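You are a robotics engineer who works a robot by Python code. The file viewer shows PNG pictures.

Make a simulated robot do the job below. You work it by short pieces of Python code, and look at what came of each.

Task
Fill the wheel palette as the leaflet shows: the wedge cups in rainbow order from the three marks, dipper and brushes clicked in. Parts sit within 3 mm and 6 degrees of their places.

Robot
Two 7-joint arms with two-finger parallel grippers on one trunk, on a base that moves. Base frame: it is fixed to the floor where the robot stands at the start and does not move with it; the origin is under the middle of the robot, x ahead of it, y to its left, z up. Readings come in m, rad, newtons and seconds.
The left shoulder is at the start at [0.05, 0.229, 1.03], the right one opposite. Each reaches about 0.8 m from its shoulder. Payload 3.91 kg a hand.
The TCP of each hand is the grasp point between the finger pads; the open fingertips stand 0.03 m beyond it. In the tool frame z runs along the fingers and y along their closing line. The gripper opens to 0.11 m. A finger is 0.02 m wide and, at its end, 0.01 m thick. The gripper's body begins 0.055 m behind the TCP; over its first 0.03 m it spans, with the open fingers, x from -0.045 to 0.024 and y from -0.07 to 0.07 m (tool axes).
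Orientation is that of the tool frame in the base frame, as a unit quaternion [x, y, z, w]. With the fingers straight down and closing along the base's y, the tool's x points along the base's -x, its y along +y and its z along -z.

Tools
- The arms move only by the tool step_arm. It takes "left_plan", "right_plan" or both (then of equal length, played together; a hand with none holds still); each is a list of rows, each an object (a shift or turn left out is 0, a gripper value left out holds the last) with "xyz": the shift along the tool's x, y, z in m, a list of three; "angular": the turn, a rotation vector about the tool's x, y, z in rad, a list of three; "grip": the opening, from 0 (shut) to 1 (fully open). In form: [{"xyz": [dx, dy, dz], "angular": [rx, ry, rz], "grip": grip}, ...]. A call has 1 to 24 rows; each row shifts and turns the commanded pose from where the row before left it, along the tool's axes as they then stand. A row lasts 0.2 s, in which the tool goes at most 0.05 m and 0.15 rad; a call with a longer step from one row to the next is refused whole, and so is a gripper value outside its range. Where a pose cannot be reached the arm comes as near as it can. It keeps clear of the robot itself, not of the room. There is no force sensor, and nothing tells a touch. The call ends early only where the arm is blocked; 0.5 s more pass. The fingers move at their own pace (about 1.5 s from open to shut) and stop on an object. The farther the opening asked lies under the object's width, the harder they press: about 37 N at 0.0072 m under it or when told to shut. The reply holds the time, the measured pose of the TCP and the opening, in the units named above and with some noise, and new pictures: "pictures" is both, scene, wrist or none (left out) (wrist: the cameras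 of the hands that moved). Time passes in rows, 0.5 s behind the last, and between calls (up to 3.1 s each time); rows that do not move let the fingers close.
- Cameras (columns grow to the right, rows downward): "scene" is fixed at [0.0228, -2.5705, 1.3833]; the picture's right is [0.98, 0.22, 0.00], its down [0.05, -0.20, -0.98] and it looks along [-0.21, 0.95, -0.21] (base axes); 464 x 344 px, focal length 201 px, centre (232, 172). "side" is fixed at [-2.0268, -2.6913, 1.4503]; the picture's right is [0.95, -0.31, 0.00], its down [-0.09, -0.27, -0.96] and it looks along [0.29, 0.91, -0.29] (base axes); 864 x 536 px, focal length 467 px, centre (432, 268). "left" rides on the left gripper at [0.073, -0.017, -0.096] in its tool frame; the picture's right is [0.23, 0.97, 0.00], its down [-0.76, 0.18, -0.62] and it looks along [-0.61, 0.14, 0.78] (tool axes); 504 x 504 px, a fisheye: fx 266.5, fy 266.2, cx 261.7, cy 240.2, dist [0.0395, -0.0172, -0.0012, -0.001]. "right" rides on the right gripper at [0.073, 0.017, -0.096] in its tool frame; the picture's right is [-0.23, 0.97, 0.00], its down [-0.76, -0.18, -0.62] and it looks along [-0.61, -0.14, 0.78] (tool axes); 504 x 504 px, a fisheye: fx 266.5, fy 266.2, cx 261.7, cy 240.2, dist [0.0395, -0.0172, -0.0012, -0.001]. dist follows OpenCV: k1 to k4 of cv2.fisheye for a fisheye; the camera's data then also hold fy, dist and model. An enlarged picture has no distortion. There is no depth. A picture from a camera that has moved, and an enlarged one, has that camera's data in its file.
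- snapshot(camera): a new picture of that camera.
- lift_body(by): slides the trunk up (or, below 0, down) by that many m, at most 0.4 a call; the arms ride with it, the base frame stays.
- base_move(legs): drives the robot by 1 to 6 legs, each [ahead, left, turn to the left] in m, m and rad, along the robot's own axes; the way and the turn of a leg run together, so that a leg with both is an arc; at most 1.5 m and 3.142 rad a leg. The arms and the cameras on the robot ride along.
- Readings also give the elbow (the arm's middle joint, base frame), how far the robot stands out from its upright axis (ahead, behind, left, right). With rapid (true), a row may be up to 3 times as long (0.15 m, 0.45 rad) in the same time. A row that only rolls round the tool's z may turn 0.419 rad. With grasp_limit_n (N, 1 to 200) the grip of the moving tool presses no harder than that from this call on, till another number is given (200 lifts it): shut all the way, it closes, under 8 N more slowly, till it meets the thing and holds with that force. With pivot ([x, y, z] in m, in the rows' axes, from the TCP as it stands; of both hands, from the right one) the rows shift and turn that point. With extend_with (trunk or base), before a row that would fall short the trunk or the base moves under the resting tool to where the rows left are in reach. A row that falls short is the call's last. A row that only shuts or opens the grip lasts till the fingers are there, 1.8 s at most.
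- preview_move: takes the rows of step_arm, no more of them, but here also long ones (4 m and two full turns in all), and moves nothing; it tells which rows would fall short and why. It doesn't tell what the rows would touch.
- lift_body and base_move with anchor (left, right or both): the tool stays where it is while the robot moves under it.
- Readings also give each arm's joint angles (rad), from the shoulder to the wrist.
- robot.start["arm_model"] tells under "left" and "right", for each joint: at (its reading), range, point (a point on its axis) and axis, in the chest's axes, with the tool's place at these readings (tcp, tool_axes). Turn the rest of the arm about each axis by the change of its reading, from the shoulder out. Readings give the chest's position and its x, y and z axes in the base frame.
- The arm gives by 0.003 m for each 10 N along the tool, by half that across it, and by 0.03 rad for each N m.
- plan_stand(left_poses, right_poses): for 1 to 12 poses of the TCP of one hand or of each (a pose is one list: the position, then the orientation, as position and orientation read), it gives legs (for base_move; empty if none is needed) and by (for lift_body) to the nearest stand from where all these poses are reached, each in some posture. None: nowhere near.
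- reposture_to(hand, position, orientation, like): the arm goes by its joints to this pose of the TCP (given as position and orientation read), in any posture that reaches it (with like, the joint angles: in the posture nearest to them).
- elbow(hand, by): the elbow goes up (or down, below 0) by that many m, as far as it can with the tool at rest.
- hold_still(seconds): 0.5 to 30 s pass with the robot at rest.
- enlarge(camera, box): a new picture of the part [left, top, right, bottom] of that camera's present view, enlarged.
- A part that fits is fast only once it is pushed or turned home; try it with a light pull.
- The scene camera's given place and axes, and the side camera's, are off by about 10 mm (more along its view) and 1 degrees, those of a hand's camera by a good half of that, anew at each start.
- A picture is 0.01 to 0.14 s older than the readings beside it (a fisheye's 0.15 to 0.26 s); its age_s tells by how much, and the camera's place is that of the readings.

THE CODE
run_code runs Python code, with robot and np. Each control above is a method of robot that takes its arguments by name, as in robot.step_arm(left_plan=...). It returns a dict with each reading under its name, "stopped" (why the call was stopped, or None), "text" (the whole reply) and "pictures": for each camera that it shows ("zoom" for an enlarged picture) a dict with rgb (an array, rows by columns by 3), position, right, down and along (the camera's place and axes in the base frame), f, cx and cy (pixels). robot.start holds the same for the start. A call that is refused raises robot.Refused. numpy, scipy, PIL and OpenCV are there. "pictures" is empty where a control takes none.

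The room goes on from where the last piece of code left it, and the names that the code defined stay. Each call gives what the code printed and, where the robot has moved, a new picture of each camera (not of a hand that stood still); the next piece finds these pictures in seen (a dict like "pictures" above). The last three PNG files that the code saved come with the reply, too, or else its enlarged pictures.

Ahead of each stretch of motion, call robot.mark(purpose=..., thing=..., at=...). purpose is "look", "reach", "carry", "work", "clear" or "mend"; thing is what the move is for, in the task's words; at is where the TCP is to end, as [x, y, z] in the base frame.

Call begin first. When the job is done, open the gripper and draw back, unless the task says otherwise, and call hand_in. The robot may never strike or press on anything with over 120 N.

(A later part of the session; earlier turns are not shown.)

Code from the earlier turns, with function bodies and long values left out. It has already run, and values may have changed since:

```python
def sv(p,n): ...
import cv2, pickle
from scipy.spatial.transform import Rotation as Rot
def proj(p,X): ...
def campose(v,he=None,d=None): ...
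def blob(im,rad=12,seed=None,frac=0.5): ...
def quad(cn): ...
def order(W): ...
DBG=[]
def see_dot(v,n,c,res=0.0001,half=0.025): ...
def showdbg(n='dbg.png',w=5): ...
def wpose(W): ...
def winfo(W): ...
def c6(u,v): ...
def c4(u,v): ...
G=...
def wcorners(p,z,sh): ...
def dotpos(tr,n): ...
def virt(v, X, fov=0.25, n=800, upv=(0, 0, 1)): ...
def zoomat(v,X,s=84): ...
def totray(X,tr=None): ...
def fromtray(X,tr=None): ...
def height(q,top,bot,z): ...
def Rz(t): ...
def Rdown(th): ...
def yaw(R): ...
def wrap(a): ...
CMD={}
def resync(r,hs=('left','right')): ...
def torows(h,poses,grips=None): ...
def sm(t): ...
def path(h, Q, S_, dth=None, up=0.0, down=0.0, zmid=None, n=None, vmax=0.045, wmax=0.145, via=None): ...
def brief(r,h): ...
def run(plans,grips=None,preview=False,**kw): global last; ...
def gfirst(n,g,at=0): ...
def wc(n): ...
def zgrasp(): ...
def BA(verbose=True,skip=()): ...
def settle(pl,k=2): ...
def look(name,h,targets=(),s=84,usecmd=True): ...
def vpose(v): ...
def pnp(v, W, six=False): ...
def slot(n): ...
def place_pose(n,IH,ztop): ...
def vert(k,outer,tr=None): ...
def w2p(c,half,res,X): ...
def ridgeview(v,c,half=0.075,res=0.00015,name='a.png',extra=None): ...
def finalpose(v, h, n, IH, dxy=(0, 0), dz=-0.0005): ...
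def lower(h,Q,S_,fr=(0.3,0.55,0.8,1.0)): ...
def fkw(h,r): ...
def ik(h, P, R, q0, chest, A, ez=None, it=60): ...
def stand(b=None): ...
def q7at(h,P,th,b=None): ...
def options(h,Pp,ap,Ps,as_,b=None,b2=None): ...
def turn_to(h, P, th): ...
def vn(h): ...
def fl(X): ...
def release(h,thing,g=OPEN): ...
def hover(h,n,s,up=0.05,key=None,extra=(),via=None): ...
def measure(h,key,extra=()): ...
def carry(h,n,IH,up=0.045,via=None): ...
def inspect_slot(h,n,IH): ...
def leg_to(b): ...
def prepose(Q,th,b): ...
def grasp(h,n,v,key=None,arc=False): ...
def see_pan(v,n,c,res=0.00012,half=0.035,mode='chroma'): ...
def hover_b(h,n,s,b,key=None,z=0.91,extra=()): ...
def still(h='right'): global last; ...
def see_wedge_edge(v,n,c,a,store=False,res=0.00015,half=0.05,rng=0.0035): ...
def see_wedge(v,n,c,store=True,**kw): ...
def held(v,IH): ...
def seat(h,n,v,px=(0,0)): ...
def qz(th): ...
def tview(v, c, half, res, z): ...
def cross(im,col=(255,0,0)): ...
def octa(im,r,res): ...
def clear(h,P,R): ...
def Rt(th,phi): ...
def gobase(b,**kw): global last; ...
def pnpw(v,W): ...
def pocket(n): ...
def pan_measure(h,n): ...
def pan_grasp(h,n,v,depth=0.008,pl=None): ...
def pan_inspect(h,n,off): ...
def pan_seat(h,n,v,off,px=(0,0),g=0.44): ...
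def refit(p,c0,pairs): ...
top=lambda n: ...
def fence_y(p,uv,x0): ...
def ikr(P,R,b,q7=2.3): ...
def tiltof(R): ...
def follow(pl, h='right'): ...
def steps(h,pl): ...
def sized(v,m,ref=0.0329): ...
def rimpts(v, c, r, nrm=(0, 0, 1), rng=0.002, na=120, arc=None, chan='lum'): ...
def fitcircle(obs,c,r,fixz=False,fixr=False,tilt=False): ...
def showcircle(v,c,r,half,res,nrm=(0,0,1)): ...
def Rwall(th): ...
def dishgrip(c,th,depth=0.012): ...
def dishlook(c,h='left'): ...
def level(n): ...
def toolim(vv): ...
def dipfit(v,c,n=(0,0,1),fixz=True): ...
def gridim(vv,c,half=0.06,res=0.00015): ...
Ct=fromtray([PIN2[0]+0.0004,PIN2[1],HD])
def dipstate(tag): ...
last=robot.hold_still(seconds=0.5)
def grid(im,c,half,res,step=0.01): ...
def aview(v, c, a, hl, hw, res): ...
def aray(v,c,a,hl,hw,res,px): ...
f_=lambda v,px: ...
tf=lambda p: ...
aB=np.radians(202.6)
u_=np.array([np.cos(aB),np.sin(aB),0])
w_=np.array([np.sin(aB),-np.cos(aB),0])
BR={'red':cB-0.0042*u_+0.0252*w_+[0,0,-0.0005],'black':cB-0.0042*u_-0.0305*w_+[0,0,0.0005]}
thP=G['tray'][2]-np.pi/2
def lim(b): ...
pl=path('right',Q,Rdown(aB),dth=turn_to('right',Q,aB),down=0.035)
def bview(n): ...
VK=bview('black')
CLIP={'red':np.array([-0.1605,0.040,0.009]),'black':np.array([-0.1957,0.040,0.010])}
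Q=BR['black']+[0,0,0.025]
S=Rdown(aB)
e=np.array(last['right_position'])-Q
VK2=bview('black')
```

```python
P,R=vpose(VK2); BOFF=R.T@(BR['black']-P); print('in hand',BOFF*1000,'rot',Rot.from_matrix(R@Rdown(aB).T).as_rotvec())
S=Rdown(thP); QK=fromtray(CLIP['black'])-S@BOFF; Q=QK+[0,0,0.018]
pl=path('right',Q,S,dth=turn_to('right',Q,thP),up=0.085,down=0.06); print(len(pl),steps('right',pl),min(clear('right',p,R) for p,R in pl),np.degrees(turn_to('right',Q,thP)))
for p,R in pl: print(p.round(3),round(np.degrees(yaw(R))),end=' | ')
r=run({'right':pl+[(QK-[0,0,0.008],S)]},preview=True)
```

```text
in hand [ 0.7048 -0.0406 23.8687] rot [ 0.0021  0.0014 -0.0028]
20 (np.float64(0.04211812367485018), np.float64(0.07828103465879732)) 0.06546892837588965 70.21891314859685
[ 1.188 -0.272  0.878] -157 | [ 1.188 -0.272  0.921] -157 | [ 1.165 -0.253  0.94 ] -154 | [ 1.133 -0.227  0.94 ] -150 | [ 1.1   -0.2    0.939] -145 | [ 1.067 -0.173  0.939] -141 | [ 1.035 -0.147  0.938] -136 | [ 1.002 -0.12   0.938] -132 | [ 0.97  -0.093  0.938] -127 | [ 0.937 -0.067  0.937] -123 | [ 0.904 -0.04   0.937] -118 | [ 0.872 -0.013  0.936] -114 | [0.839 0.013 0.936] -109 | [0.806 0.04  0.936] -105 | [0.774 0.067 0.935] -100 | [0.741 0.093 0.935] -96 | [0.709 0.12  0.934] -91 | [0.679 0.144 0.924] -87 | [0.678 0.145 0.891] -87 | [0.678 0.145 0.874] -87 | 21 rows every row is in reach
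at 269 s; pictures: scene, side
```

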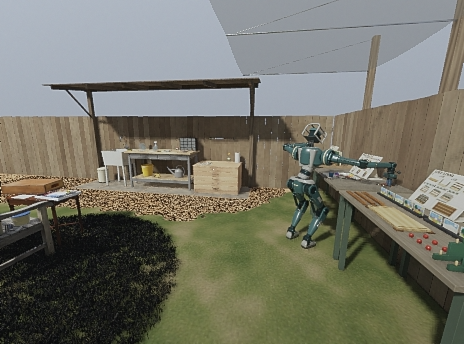

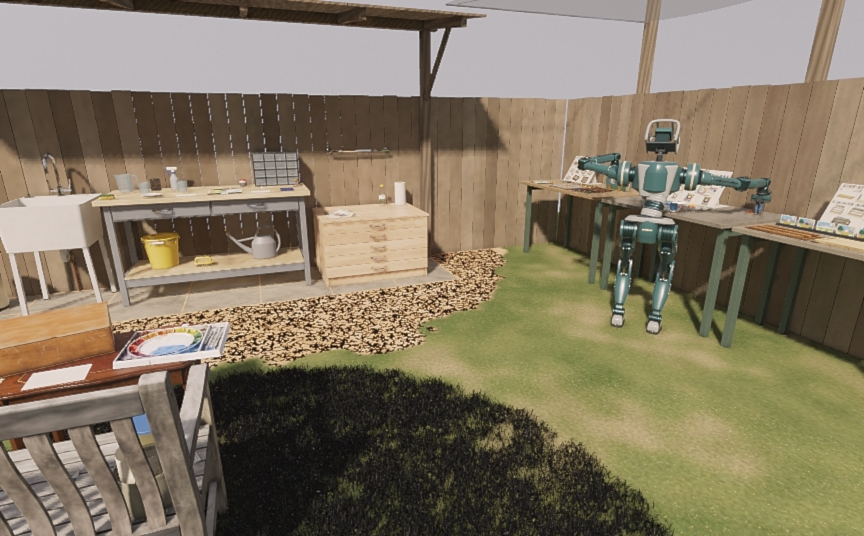

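```python
robot.mark(purpose='carry',thing='black brush',at=fl(QK))
run({'right':pl}); still('right')
def cview():
    P,R=CMD['right']
    return look(vn('right'),'right',[fromtray([-0.1957,0.065,0.008]),fromtray([-0.1605,0.065,0.008]),fromtray([-0.1605,0.015,0.008]),fromtray([-0.1957,0.015,0.008]),P+R@(BOFF+[0.068,0,0]),P+R@(BOFF+[0.03,0,0]),wc('ind_in'),wc('blue_in'),Ct],110)
VK3=cview(); c=(-0.18,0.06)
zb=totray(CMD['right'][0]+CMD['right'][1]@BOFF)[2]
sv(np.hstack([grid(tview(VK3,c,0.065,0.0002,z),c,0.065,0.0002) for z in (0.011,zb)]),'clips.png')
```

```text
right t 273.4 P [0.6772 0.1442 0.8736] err mm [-0.5 -0.9 -0.5] rot mrad [1.3 4.3 0.9] w 0.0108 
   q [1.381, 0.307, -1.478, 1.925, -1.726, 1.66, 0.738] elb [0.8764, -0.0825, 1.0389] chest [0.4156, -0.0974, 1.0924] stop None
at 274 s; pictures: scene, right, side, clips.png
```

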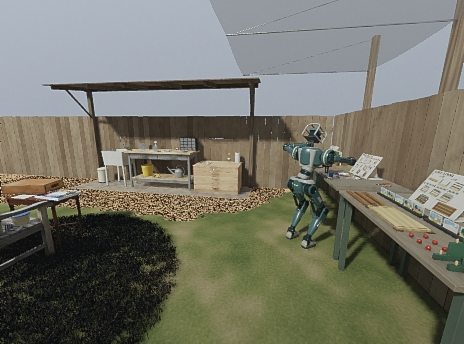

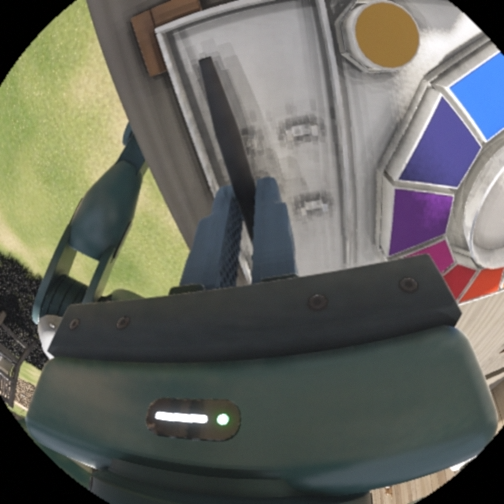

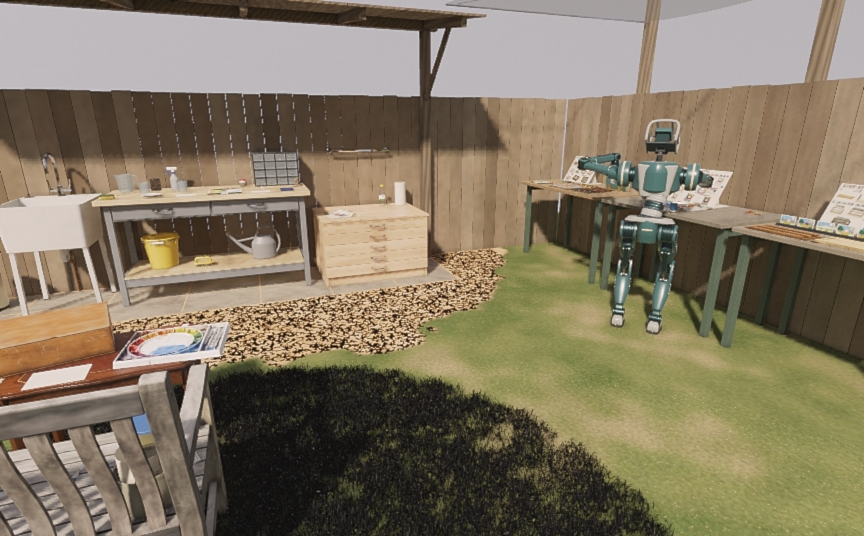

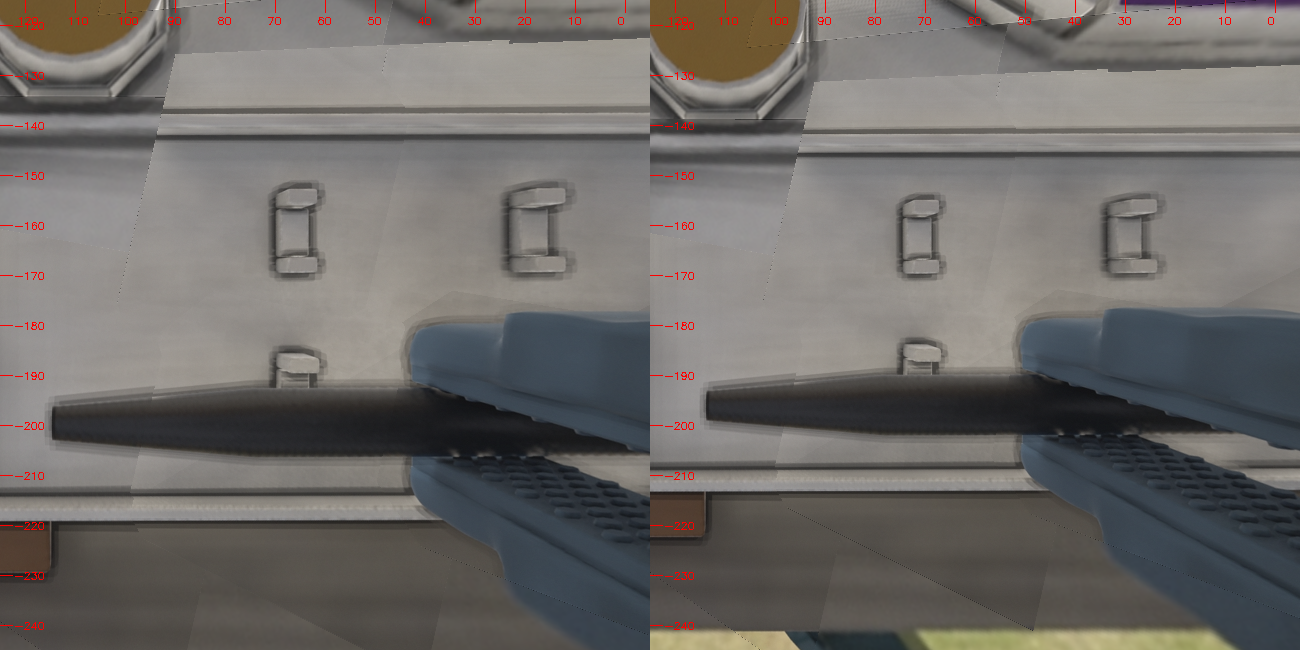

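```python
P,R=CMD['right']; Q=P+Rz(G['tray'][2])@np.array([-0.0004,0.0003,-0.018])
run({'right':lower('right',Q,R,(0.3,0.55,0.75,0.9,1.0))}); still('right')
VK4=cview(); zb=totray(vpose(VK4)[0]+vpose(VK4)[1]@BOFF)[2]; print('axis height',zb)
c=(-0.19,0.075); sv(grid(tview(VK4,c,0.05,0.0001,0.0105),c,0.05,0.0001),'clips.png')
```

```text
right t 275.2 P [0.6772 0.1438 0.8571] err mm [ 0.  -1.2  1.1] rot mrad [1.  0.2 0.7] w 0.0108 
   q [1.354, 0.307, -1.506, 1.918, -1.765, 1.635, 0.735] elb [0.8759, -0.0826, 1.0308] chest [0.4157, -0.0974, 1.0924] stop None
axis height 0.010581571988948824
at 276 s; pictures: scene, right, side, clips.png
```

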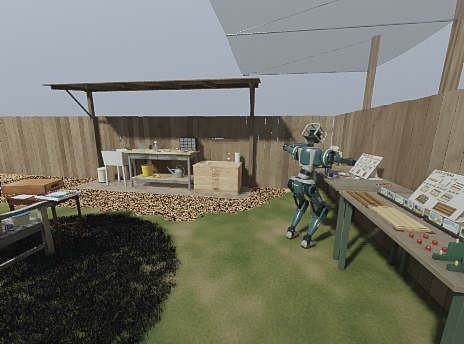

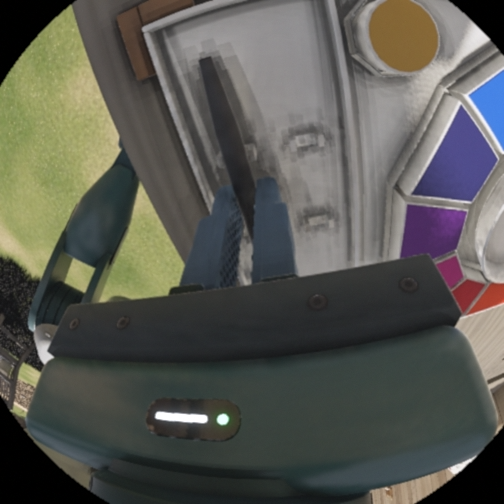

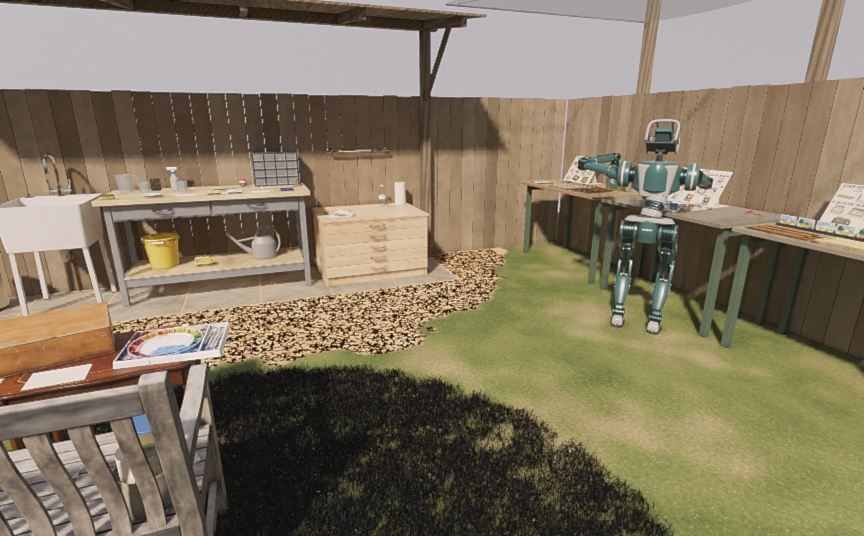

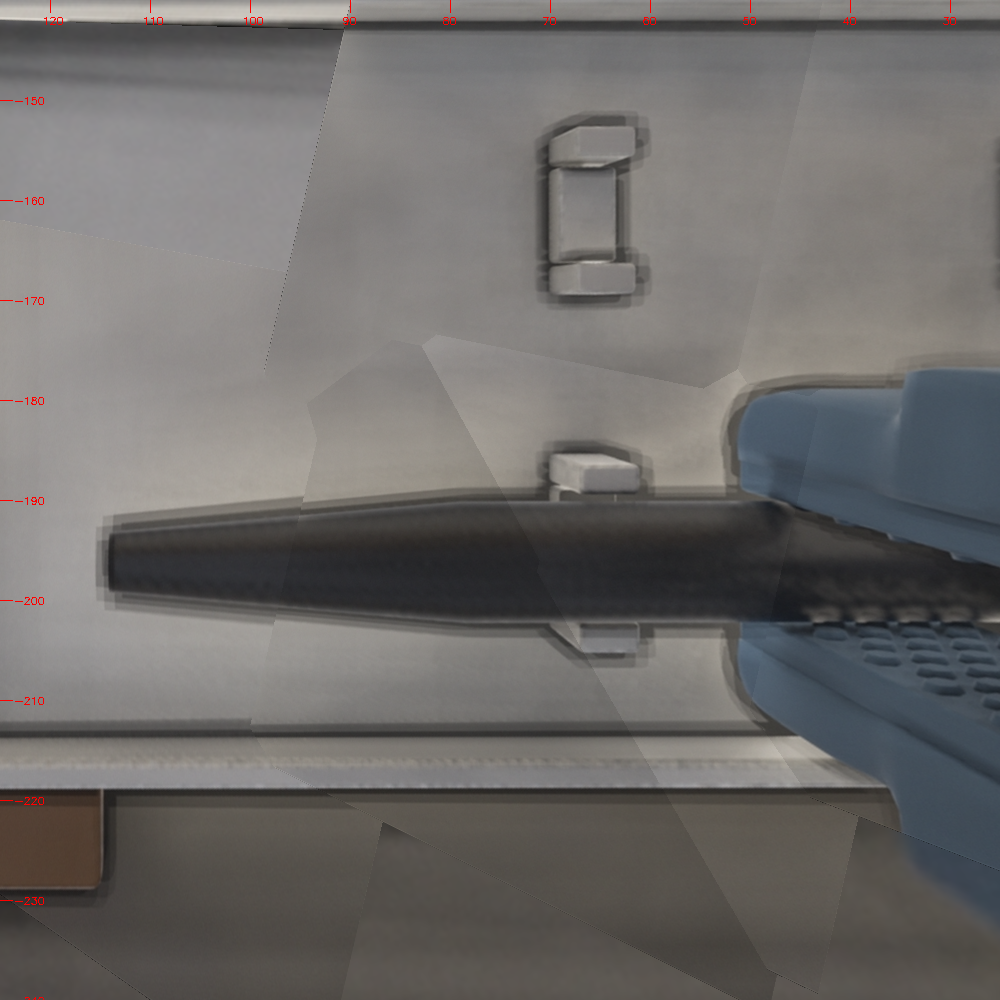

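```python
def bstate(tag,n):
    v=cview(); o,Rc=campose(v); P,R=vpose(v); out=[]
    for w in ('ind_in',):
        W=see_wedge(v,w,wc(w),store=False); m,_=pnpw(v,W); DBG.clear(); out.append(m[:3]-wc(w))
    d=np.mean(out,0); X=totray(P+R@BOFF-d)
    print(tag,'view shift mm',(d*1000).round(1),'grip point vs seat mm',((X-CLIP[n])*1000).round(1)); return v
v0=bstate('seated','black')
P0,R0=CMD['right']; P0=P0.copy()
robot.mark(purpose='work',thing='black brush',at=fl(P0+[0,0,-0.006]))
run({'right':[(P0+[0,0,-0.002],R0),(P0+[0,0,-0.004],R0),(P0+[0,0,-0.006],R0)]})
last=robot.hold_still(seconds=0.5); brief(last,'right'); v1=bstate('pressed','black')
sv(np.hstack([v0['pics'][1]['rgb'],v1['pics'][1]['rgb']]),'a.png'); sv(np.hstack([v0['pics'][5]['rgb'],v1['pics'][5]['rgb']]),'b.png')
```

```text
seated view shift mm [-0.4 -0.7 -0.5] grip point vs seat mm [ 0.1 -0.6  1. ]
right t 276.4 P [0.6772 0.1438 0.857 ] err mm [ 0.  -0.9  6.7] rot mrad [ 5.  -1.2  0.5] w 0.0108 
   q [1.354, 0.305, -1.506, 1.916, -1.768, 1.635, 0.733] elb [0.8759, -0.0826, 1.0308] chest [0.4153, -0.0981, 1.0926] stop None
right t 276.9 P [0.6772 0.1438 0.857 ] err mm [ 0.  -0.9  6.7] rot mrad [ 5.  -1.2  0.5] w 0.0108 
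   q [1.354, 0.305, -1.506, 1.918, -1.768, 1.637, 0.735] elb [0.8759, -0.0826, 1.0308] chest [0.4154, -0.098, 1.0924] stop None
pressed view shift mm [-0.2 -0.7 -0.3] grip point vs seat mm [-0.  -0.6  1.3]
at 277 s; pictures: scene, side, a.png, b.png
```

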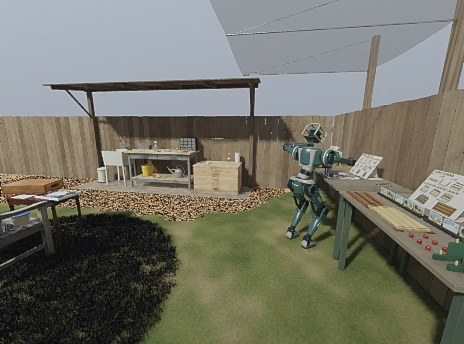

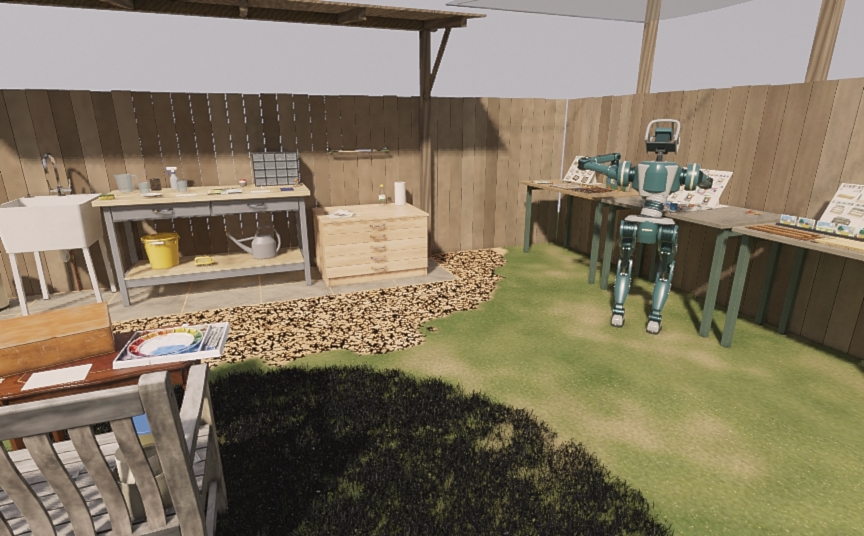

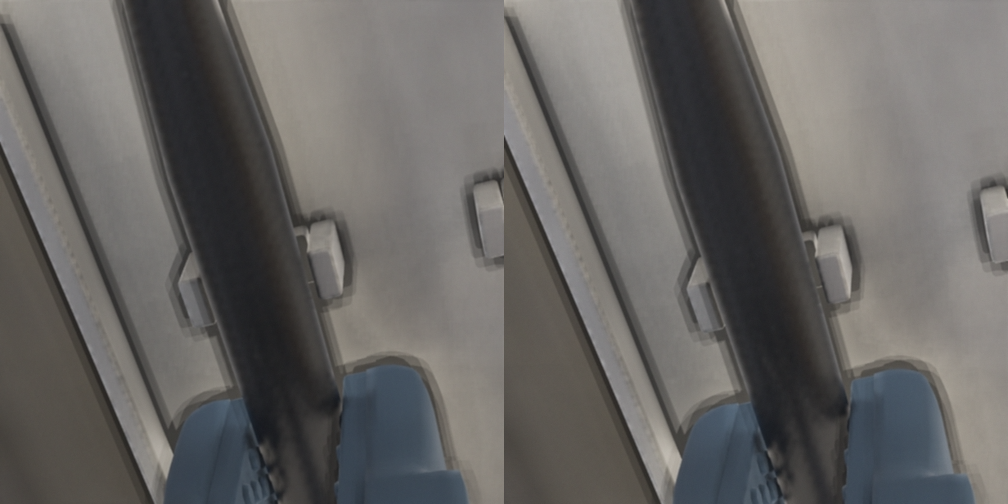

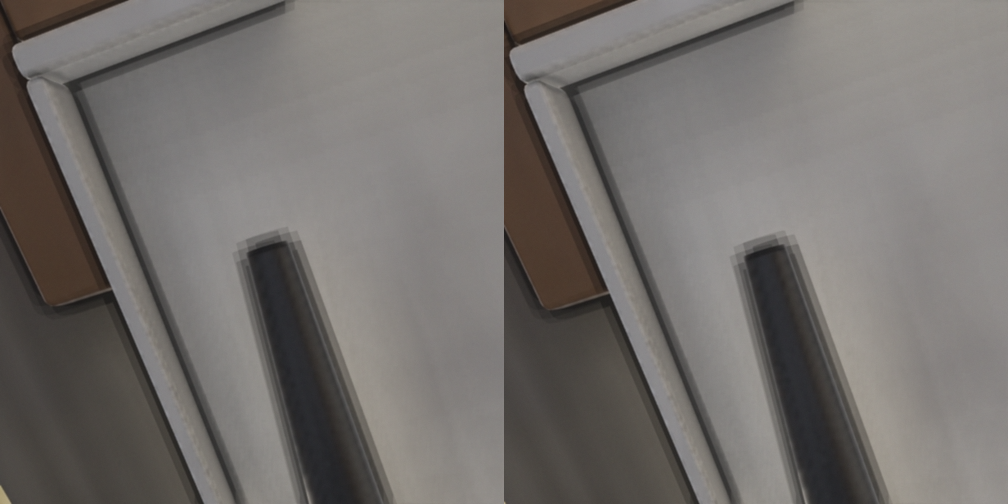

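```python
robot.mark(purpose='work',thing='black brush',at=fl(P0+[0,0,0.003]))
run({'right':[(P0+[0,0,-0.002],R0),(P0+[0,0,0.001],R0),(P0+[0,0,0.003],R0)]})
last=robot.hold_still(seconds=0.5); brief(last,'right'); v2=bstate('pulled','black')
sv(np.hstack([v0['pics'][1]['rgb'],v2['pics'][1]['rgb']]),'a.png'); sv(np.hstack([v0['pics'][5]['rgb'],v2['pics'][5]['rgb']]),'b.png')
```

```text
right t 277.7 P [0.6774 0.1438 0.8571] err mm [ 0.2 -0.9 -2.2] rot mrad [ 5.  -1.2  0.5] w 0.0108 
   q [1.356, 0.307, -1.506, 1.922, -1.766, 1.637, 0.737] elb [0.8759, -0.0826, 1.0308] chest [0.4158, -0.0969, 1.0921] stop None
right t 278.2 P [0.6763 0.1456 0.8588] err mm [-0.9  0.9 -0.5] rot mrad [3.5 0.2 0.5] w 0.0108 
   q [1.358, 0.305, -1.503, 1.922, -1.761, 1.641, 0.737] elb [0.8766, -0.0807, 1.031] chest [0.4157, -0.0971, 1.0924] stop None
pulled view shift mm [-0.9  0.4 -0.3] grip point vs seat mm [-0.2 -0.7  3.2]
at 278 s; pictures: scene, side, a.png, b.png
```

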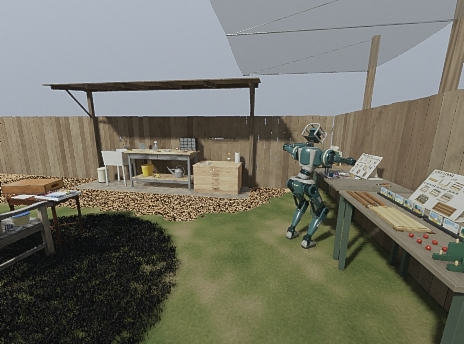

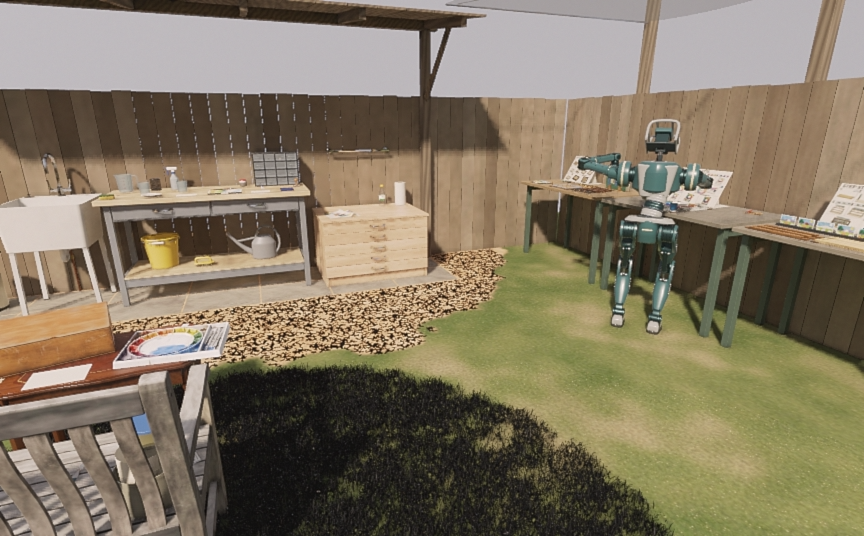

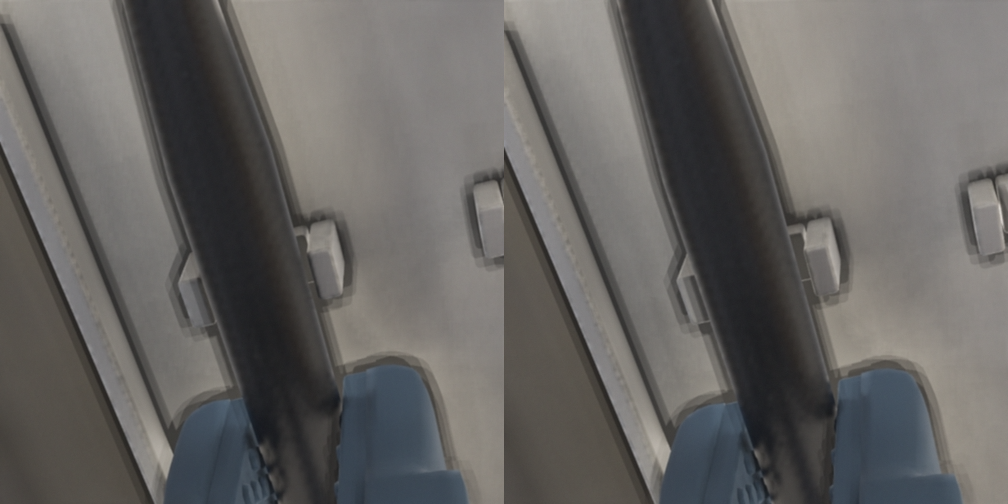

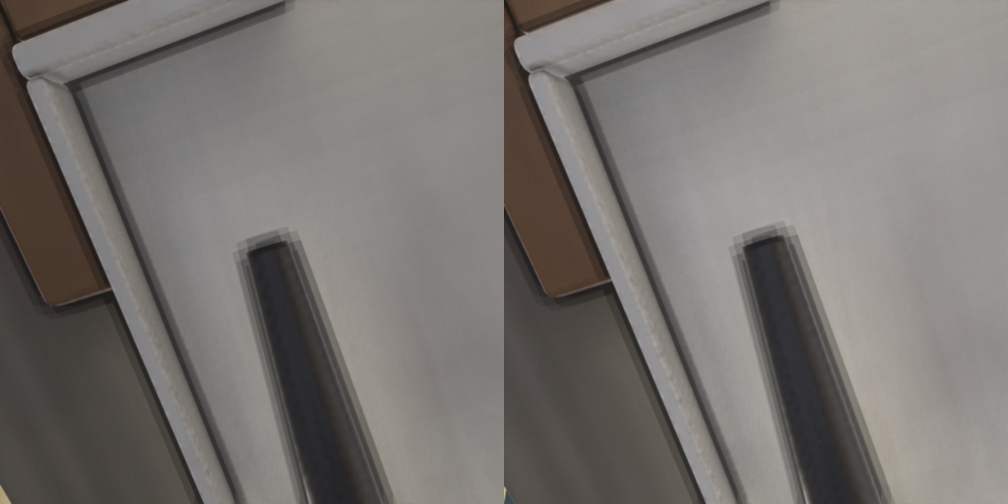

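```python
def camview(v,dirc,fov,n=500):
    # virtual view in a direction fixed in the camera frame
    o,Rc=campose(v); return virt(v,o+Rc@dirc*0.1,fov,n,upv=-Rc[:,1])['rgb']
def shift(a,b):
    g=lambda x:cv2.GaussianBlur(cv2.cvtColor(x,cv2.COLOR_RGB2GRAY).astype(np.float32),(0,0),1.2)
    M=np.eye(2,3,dtype=np.float32)
    try: cc,M=cv2.findTransformECC(g(a),g(b),M,cv2.MOTION_TRANSLATION,(3,100,1e-6),None,1)
    except Exception: return None
    return M[:,2].round(2)
o,Rc=campose(v0); P,R=vpose(v0); dr=lambda X:Rc.T@(X-o)/np.linalg.norm(X-o)
spots={'brush end':P+R@(BOFF+[0.074,0,0]),'finger':P+R@np.array([0.01,0.014,0.028]),'red clip L':fromtray([-0.1605,0.065,0.008]),'red clip R':fromtray([-0.1605,0.015,0.008]),'tray corner':fromtray([-0.216,0.137,0.008]),'wedge':wc('ind_in')+[0.02,0.02,0]}
for k,X in spots.items():
    f=0.14; ims=[camview(v,dr(X),f,240) for v in (v0,v1,v2)]; mm=np.linalg.norm(X-o)*f/240*1000
    print(k,[None if shift(ims[0],i) is None else (shift(ims[0],i)*mm).round(2) for i in ims[1:]])
LZ={}
def lshot(tag):
    v=look(vn('left'),'left',[fromtray([-0.1957,0.085,0.008]),fromtray([-0.1957,0.0,0.008])],60); LZ[tag]=v; return v
v=lshot('pulled'); sv(virt(v,fromtray([-0.1957,0.07,0.008]),0.3,1100)['rgb'],'l.png')
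```

```text
brush end [array([0.05, 0.  ]), array([0.06, 0.04])]
finger [array([-0.02, -0.05]), array([ 0.01, -0.05])]
red clip L [array([-0.04, -0.02]), array([-0.12, -0.71])]
red clip R [array([-0.03, -0.01]), array([-0.19, -1.18])]
tray corner [array([0.03, 0.02]), array([ 0.87, -0.23])]
wedge [array([-0.28, -0.21]), array([-1.15, -0.99])]
at 278 s; pictures: l.png
```

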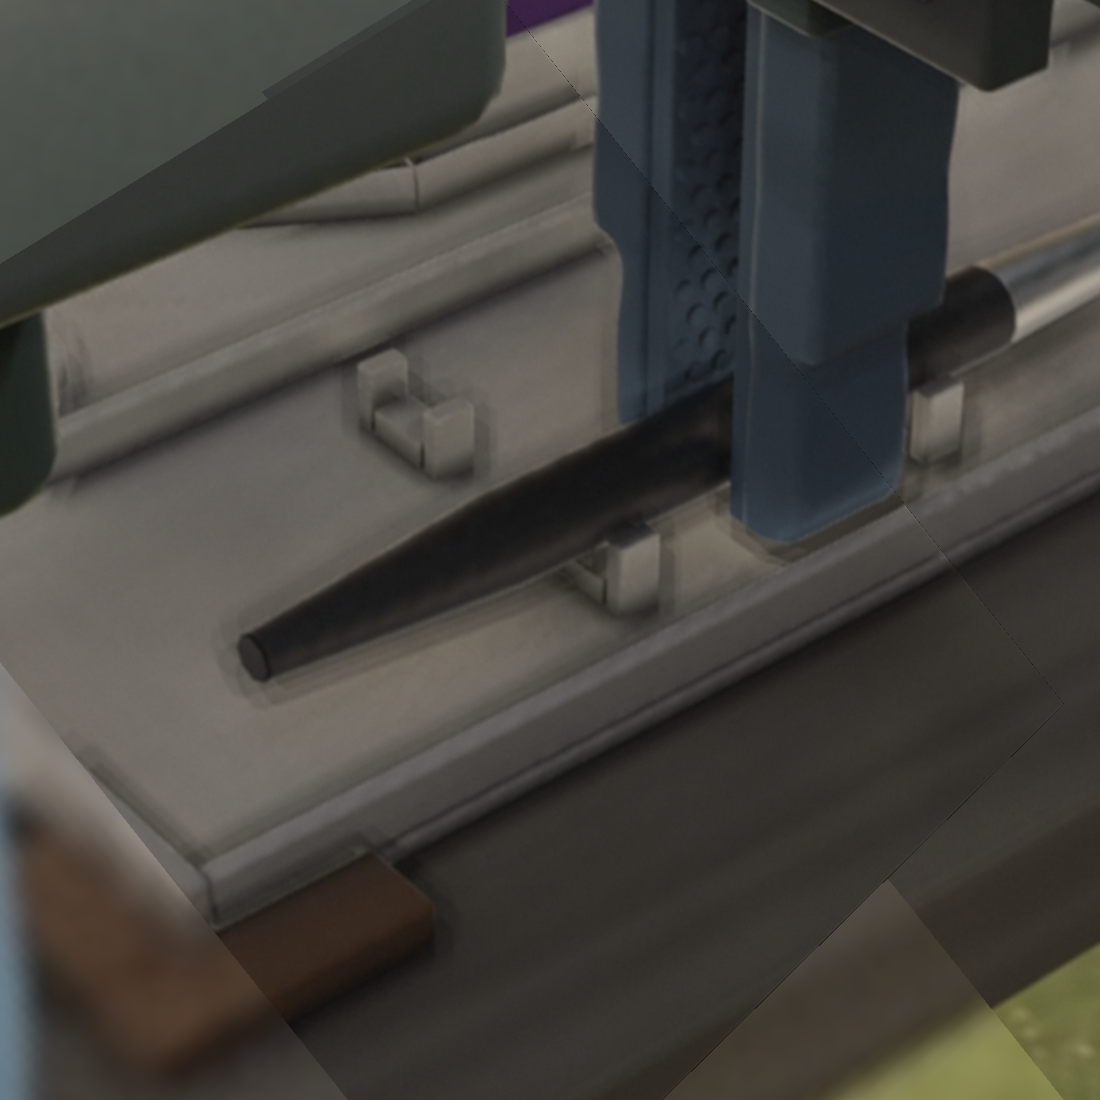

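```python
def rel(va,vb):
    # height change of the hand against the tray between two right-hand views (mm), and slip of the brush in the hand
    o,Rc=campose(va); P,R=vpose(va); dr=lambda X:Rc.T@(X-o)/np.linalg.norm(X-o); A_=[];b_=[]
    for k,X in spots.items():
        if k=='finger': continue
        X=P+R@(BOFF+[0.074,0,0]) if k=='brush end' else X
        f=0.14; ims=[camview(v,dr(X),f,240) for v in (va,vb)]; L_=np.linalg.norm(X-o); s=shift(*ims)
        if s is None: continue
        s=s*L_*f/240*1000
        if k=='brush end': slip=s; continue
        a=(X-o)/L_; r=np.cross(a,-Rc[:,1]); r/=np.linalg.norm(r); d=np.cross(a,r); A_+=[r,d]; b_+=list(s)
    t=np.linalg.lstsq(np.array(A_),-np.array(b_),rcond=None)[0]; print('hand vs tray mm',t.round(2),'brush end in hand',slip.round(2)); return t
rel(v0,v2)
robot.mark(purpose='mend',thing='black brush',at=fl(P0+[0,0,-0.008]))
run({'right':[(P0+[0,0,z],R0) for z in (0.001,-0.002,-0.005,-0.008)]})
last=robot.hold_still(seconds=0.5); brief(last,'right'); v3=bstate('pressed','black'); rel(v0,v3)
v=lshot('pressed'); sv(virt(v,fromtray([-0.1957,0.07,0.008]),0.3,1100)['rgb'],'l.png')
```

```text
hand vs tray mm [-0.13 -0.1   2.03] brush end in hand [0.06 0.04]
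right t 279.2 P [0.6769 0.1441 0.8555] err mm [-0.3 -0.6  7.2] rot mrad [ 7.8 -1.1  0.5] w 0.0108 
   q [1.353, 0.305, -1.508, 1.916, -1.77, 1.634, 0.733] elb [0.875, -0.0808, 1.0311] chest [0.4149, -0.1, 1.0946] stop None
right t 279.7 P [0.6769 0.1442 0.8555] err mm [-0.3 -0.5  7.2] rot mrad [ 5.  -1.2  1.8] w 0.0108 
   q [1.353, 0.305, -1.506, 1.918, -1.77, 1.634, 0.733] elb [0.8748, -0.0819, 1.0279] chest [0.4149, -0.0999, 1.0944] stop None
pressed view shift mm [-0.2 -0.9 -1.3] grip point vs seat mm [-0.1 -0.4  0.8]
hand vs tray mm [-0.17  0.32 -0.1 ] brush end in hand [ 0.1 -0. ]
at 280 s; pictures: scene, side, l.png
```

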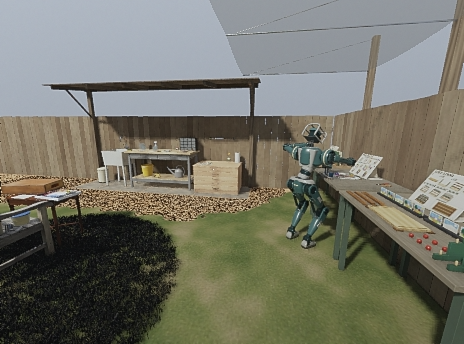

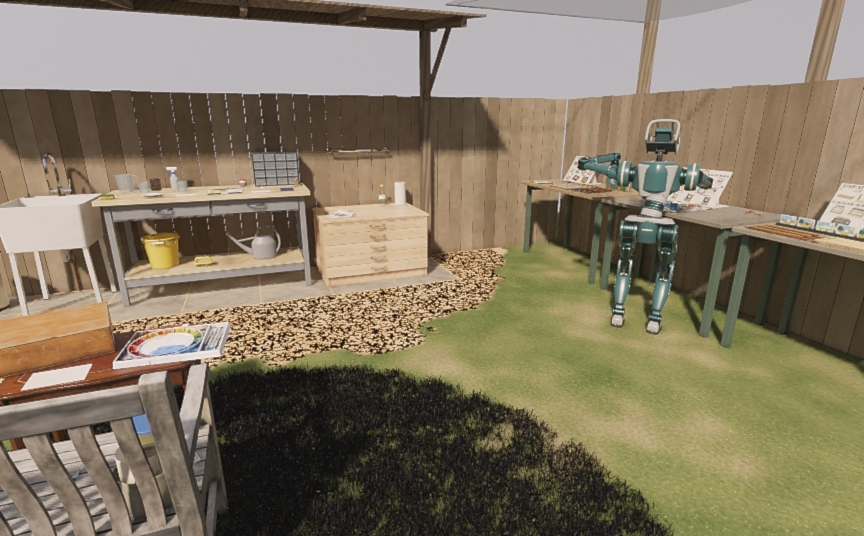

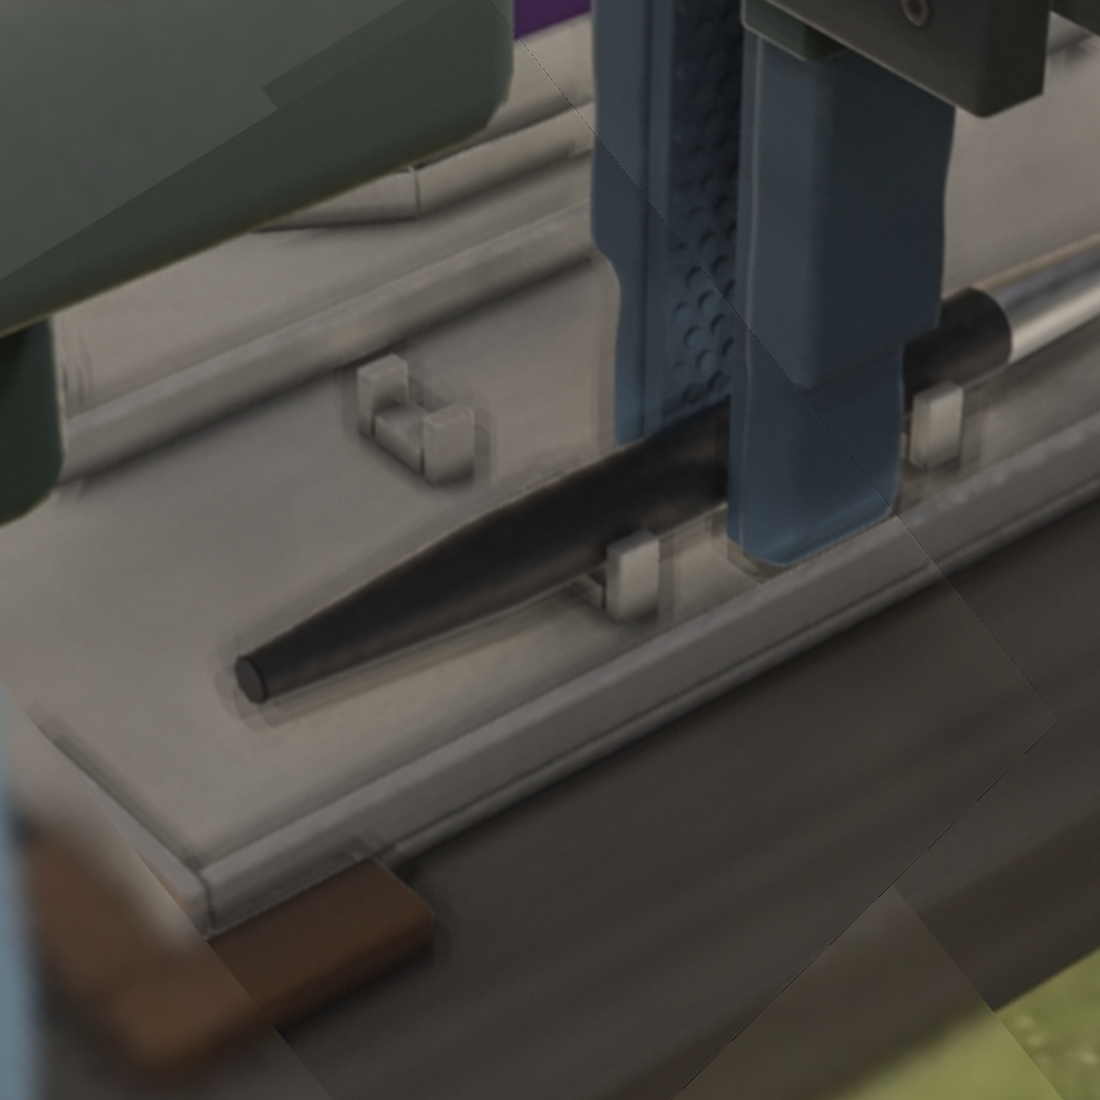

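```python
v=LZ['pressed']; q=virt(v,fromtray([-0.187,0.082,0.008]),0.17,1200); im=q['rgb'].copy(); im=np.clip(im*1.6,0,255).astype(np.uint8); sv(im,'l.png'); QL=q
for nm,X in {'blk post near top':[-0.2052,0.068,0.0115],'blk post foot':[-0.2052,0.068,0],'blk post foot2':[-0.2052,0.062,0],'end':[-0.1957,0.115,0.010],'red near post top':[-0.1687,0.068,0.010],'red post foot':[-0.1687,0.068,0]}.items(): print(nm,proj(q,fromtray(X)).round(0))
```

```text
blk post near top [962. 617.]
blk post foot [956. 766.]
blk post foot2 [1032.  730.]
end [234. 844.]
red near post top [608. 360.]
red post foot [607. 486.]
at 280 s; pictures: l.png
```

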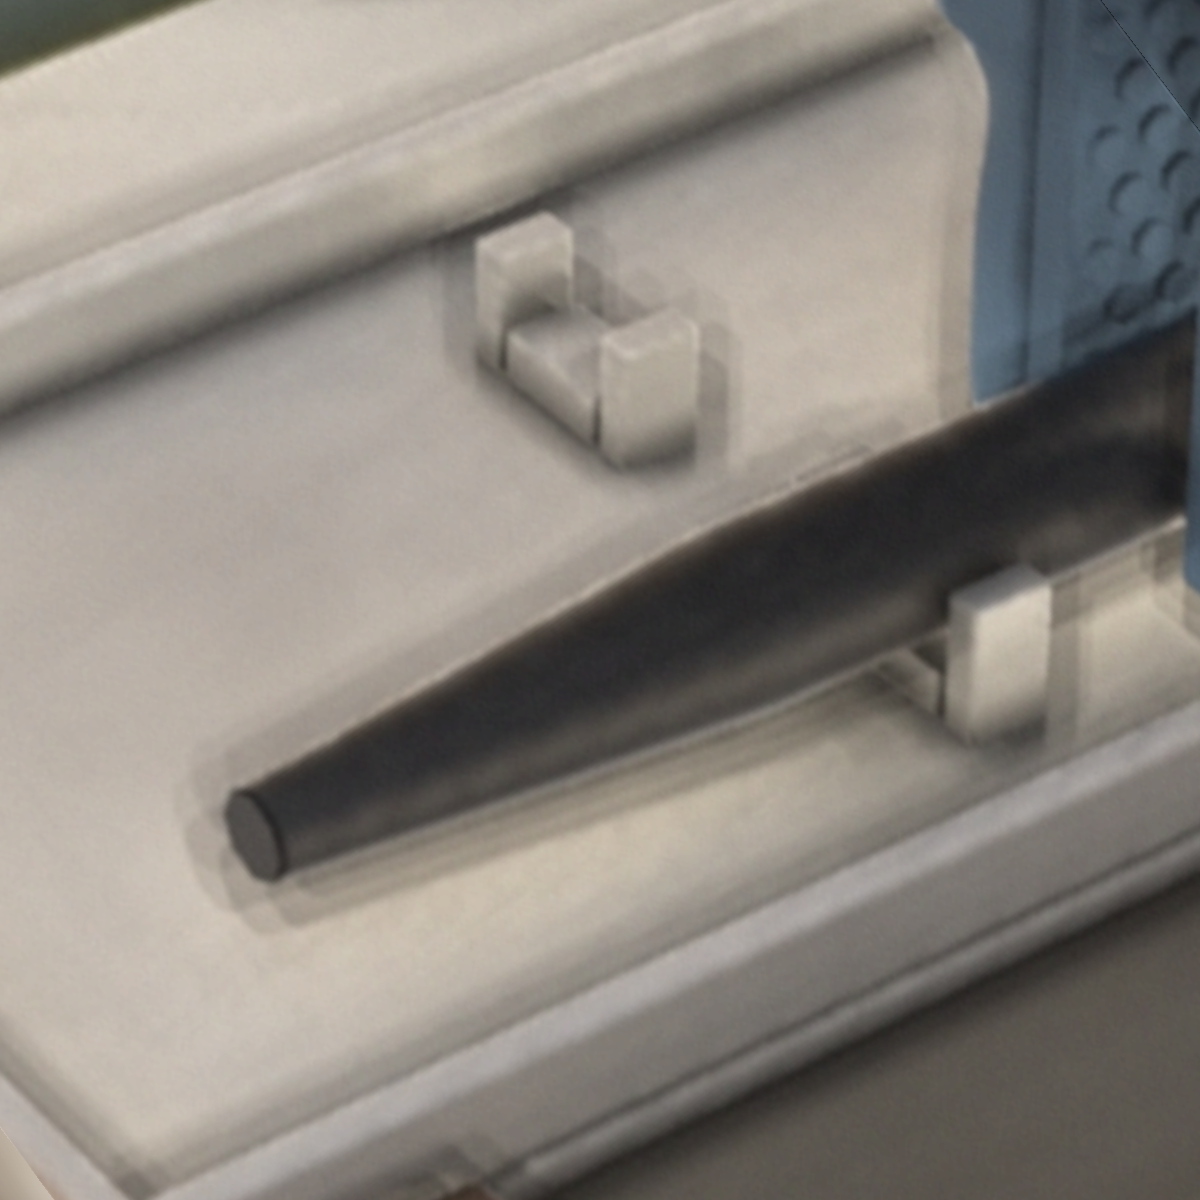

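```python
robot.mark(purpose='work',thing='black brush',at=fl(P0+[0,0,0.0018]))
run({'right':[(P0+[0,0,z],R0) for z in (-0.004,0.0,0.0018)]})
va=cview(); rel(v3,va)
last=robot.hold_still(seconds=1.0); brief(last,'right'); v4=cview(); rel(v3,v4); v=lshot('pulled2')
sv(np.hstack([virt(LZ[k],fromtray([-0.1957,0.075,0.008]),0.14,560)['rgb'] for k in ('pressed','pulled2')]),'l.png')
```

```text
right t 280.6 P [0.6769 0.1443 0.8573] err mm [-0.3 -0.4 -0.8] rot mrad [ 0.6  2.9 -1. ] w 0.0108 
   q [1.356, 0.305, -1.504, 1.918, -1.763, 1.637, 0.735] elb [0.8744, -0.0861, 1.0309] chest [0.4164, -0.0979, 1.0925] stop None
hand vs tray mm [-0.02  0.19  0.04] brush end in hand [-0.02 -0.01]
right t 281.6 P [0.6769 0.1444 0.8576] err mm [-0.3 -0.3 -0.5] rot mrad [ 0.7  0.1 -1. ] w 0.0108 
   q [1.356, 0.305, -1.504, 1.918, -1.763, 1.637, 0.735] elb [0.8744, -0.0861, 1.0309] chest [0.4164, -0.0979, 1.0927] stop None
hand vs tray mm [0.06 0.11 1.06] brush end in hand [-0.02 -0.01]
at 282 s; pictures: scene, side, l.png
```

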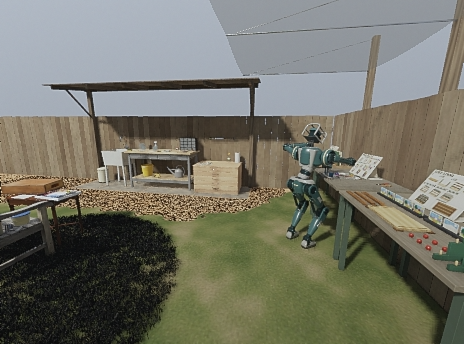

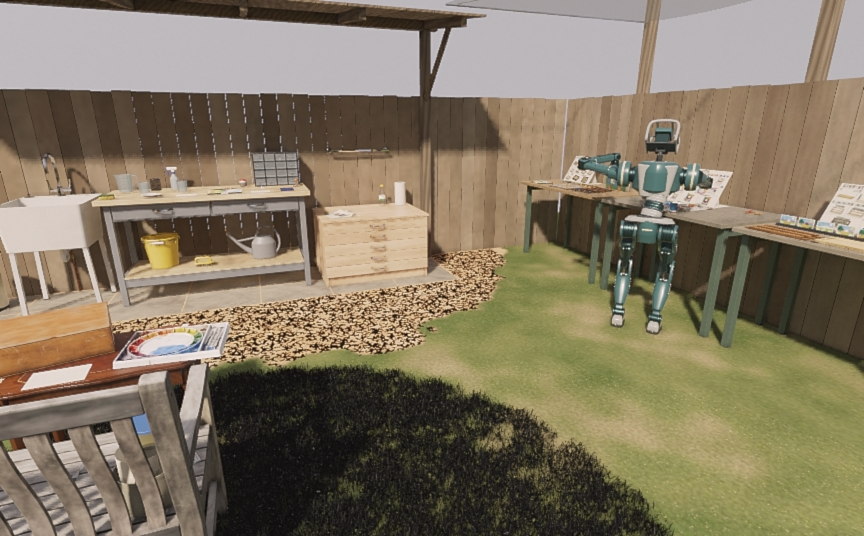

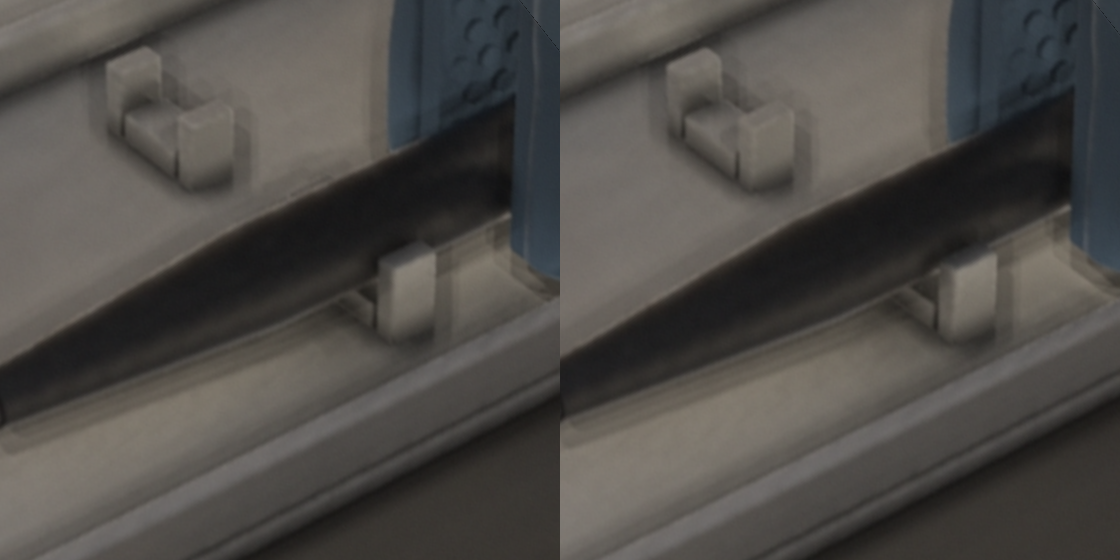

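```python
for nm,v in (('hover',VK3),('seated',v0),('pressed',v1),('pull3',v2),('pressed2',v3),('pull1.8',v4)):
    W=see_wedge(v,'ind_in',wc('ind_in'),store=False); m,_=pnpw(v,W); DBG.clear(); P,R=vpose(v); print(nm,'TCP in tray mm',(totray(P-(m[:3]-wc('ind_in')))*1000).round(2))
v=LZ['pressed']; q=virt(v,fromtray([-0.2,0.042,0.010]),0.17,1200); im=np.clip(q['rgb']*1.7,0,255).astype(np.uint8); off=np.array([14,-20])
def pt(X): return tuple((proj(q,fromtray(np.array(X)/1000))+off).round().astype(int).tolist())
for z,col in ((0,(255,0,0)),(4,(0,255,0))):
    for a_,b_ in (([-201.3,50,z],[-211.3,50,z]),([-211.3,50,z],[-211.3,30,z])): cv2.line(im,pt(a_),pt(b_),col,1)
for y in (68,18):
    for X in ([-205.2,y,0],[-205.2,y-6,0],[-202.7,y,0],[-205.2,y,10.4]): cv2.circle(im,pt(X),3,(255,255,0),1)
sv(im,'l.png')
```

```text
hover TCP in tray mm [-195.24   38.24   52.09]
seated TCP in tray mm [-195.55   38.69   34.9 ]
pressed TCP in tray mm [-195.66   38.59   35.17]
pull3 TCP in tray mm [-195.8    38.5    37.05]
pressed2 TCP in tray mm [-195.77   38.75   34.69]
pull1.8 TCP in tray mm [-195.67   39.18   36.01]
at 282 s; pictures: l.png
```

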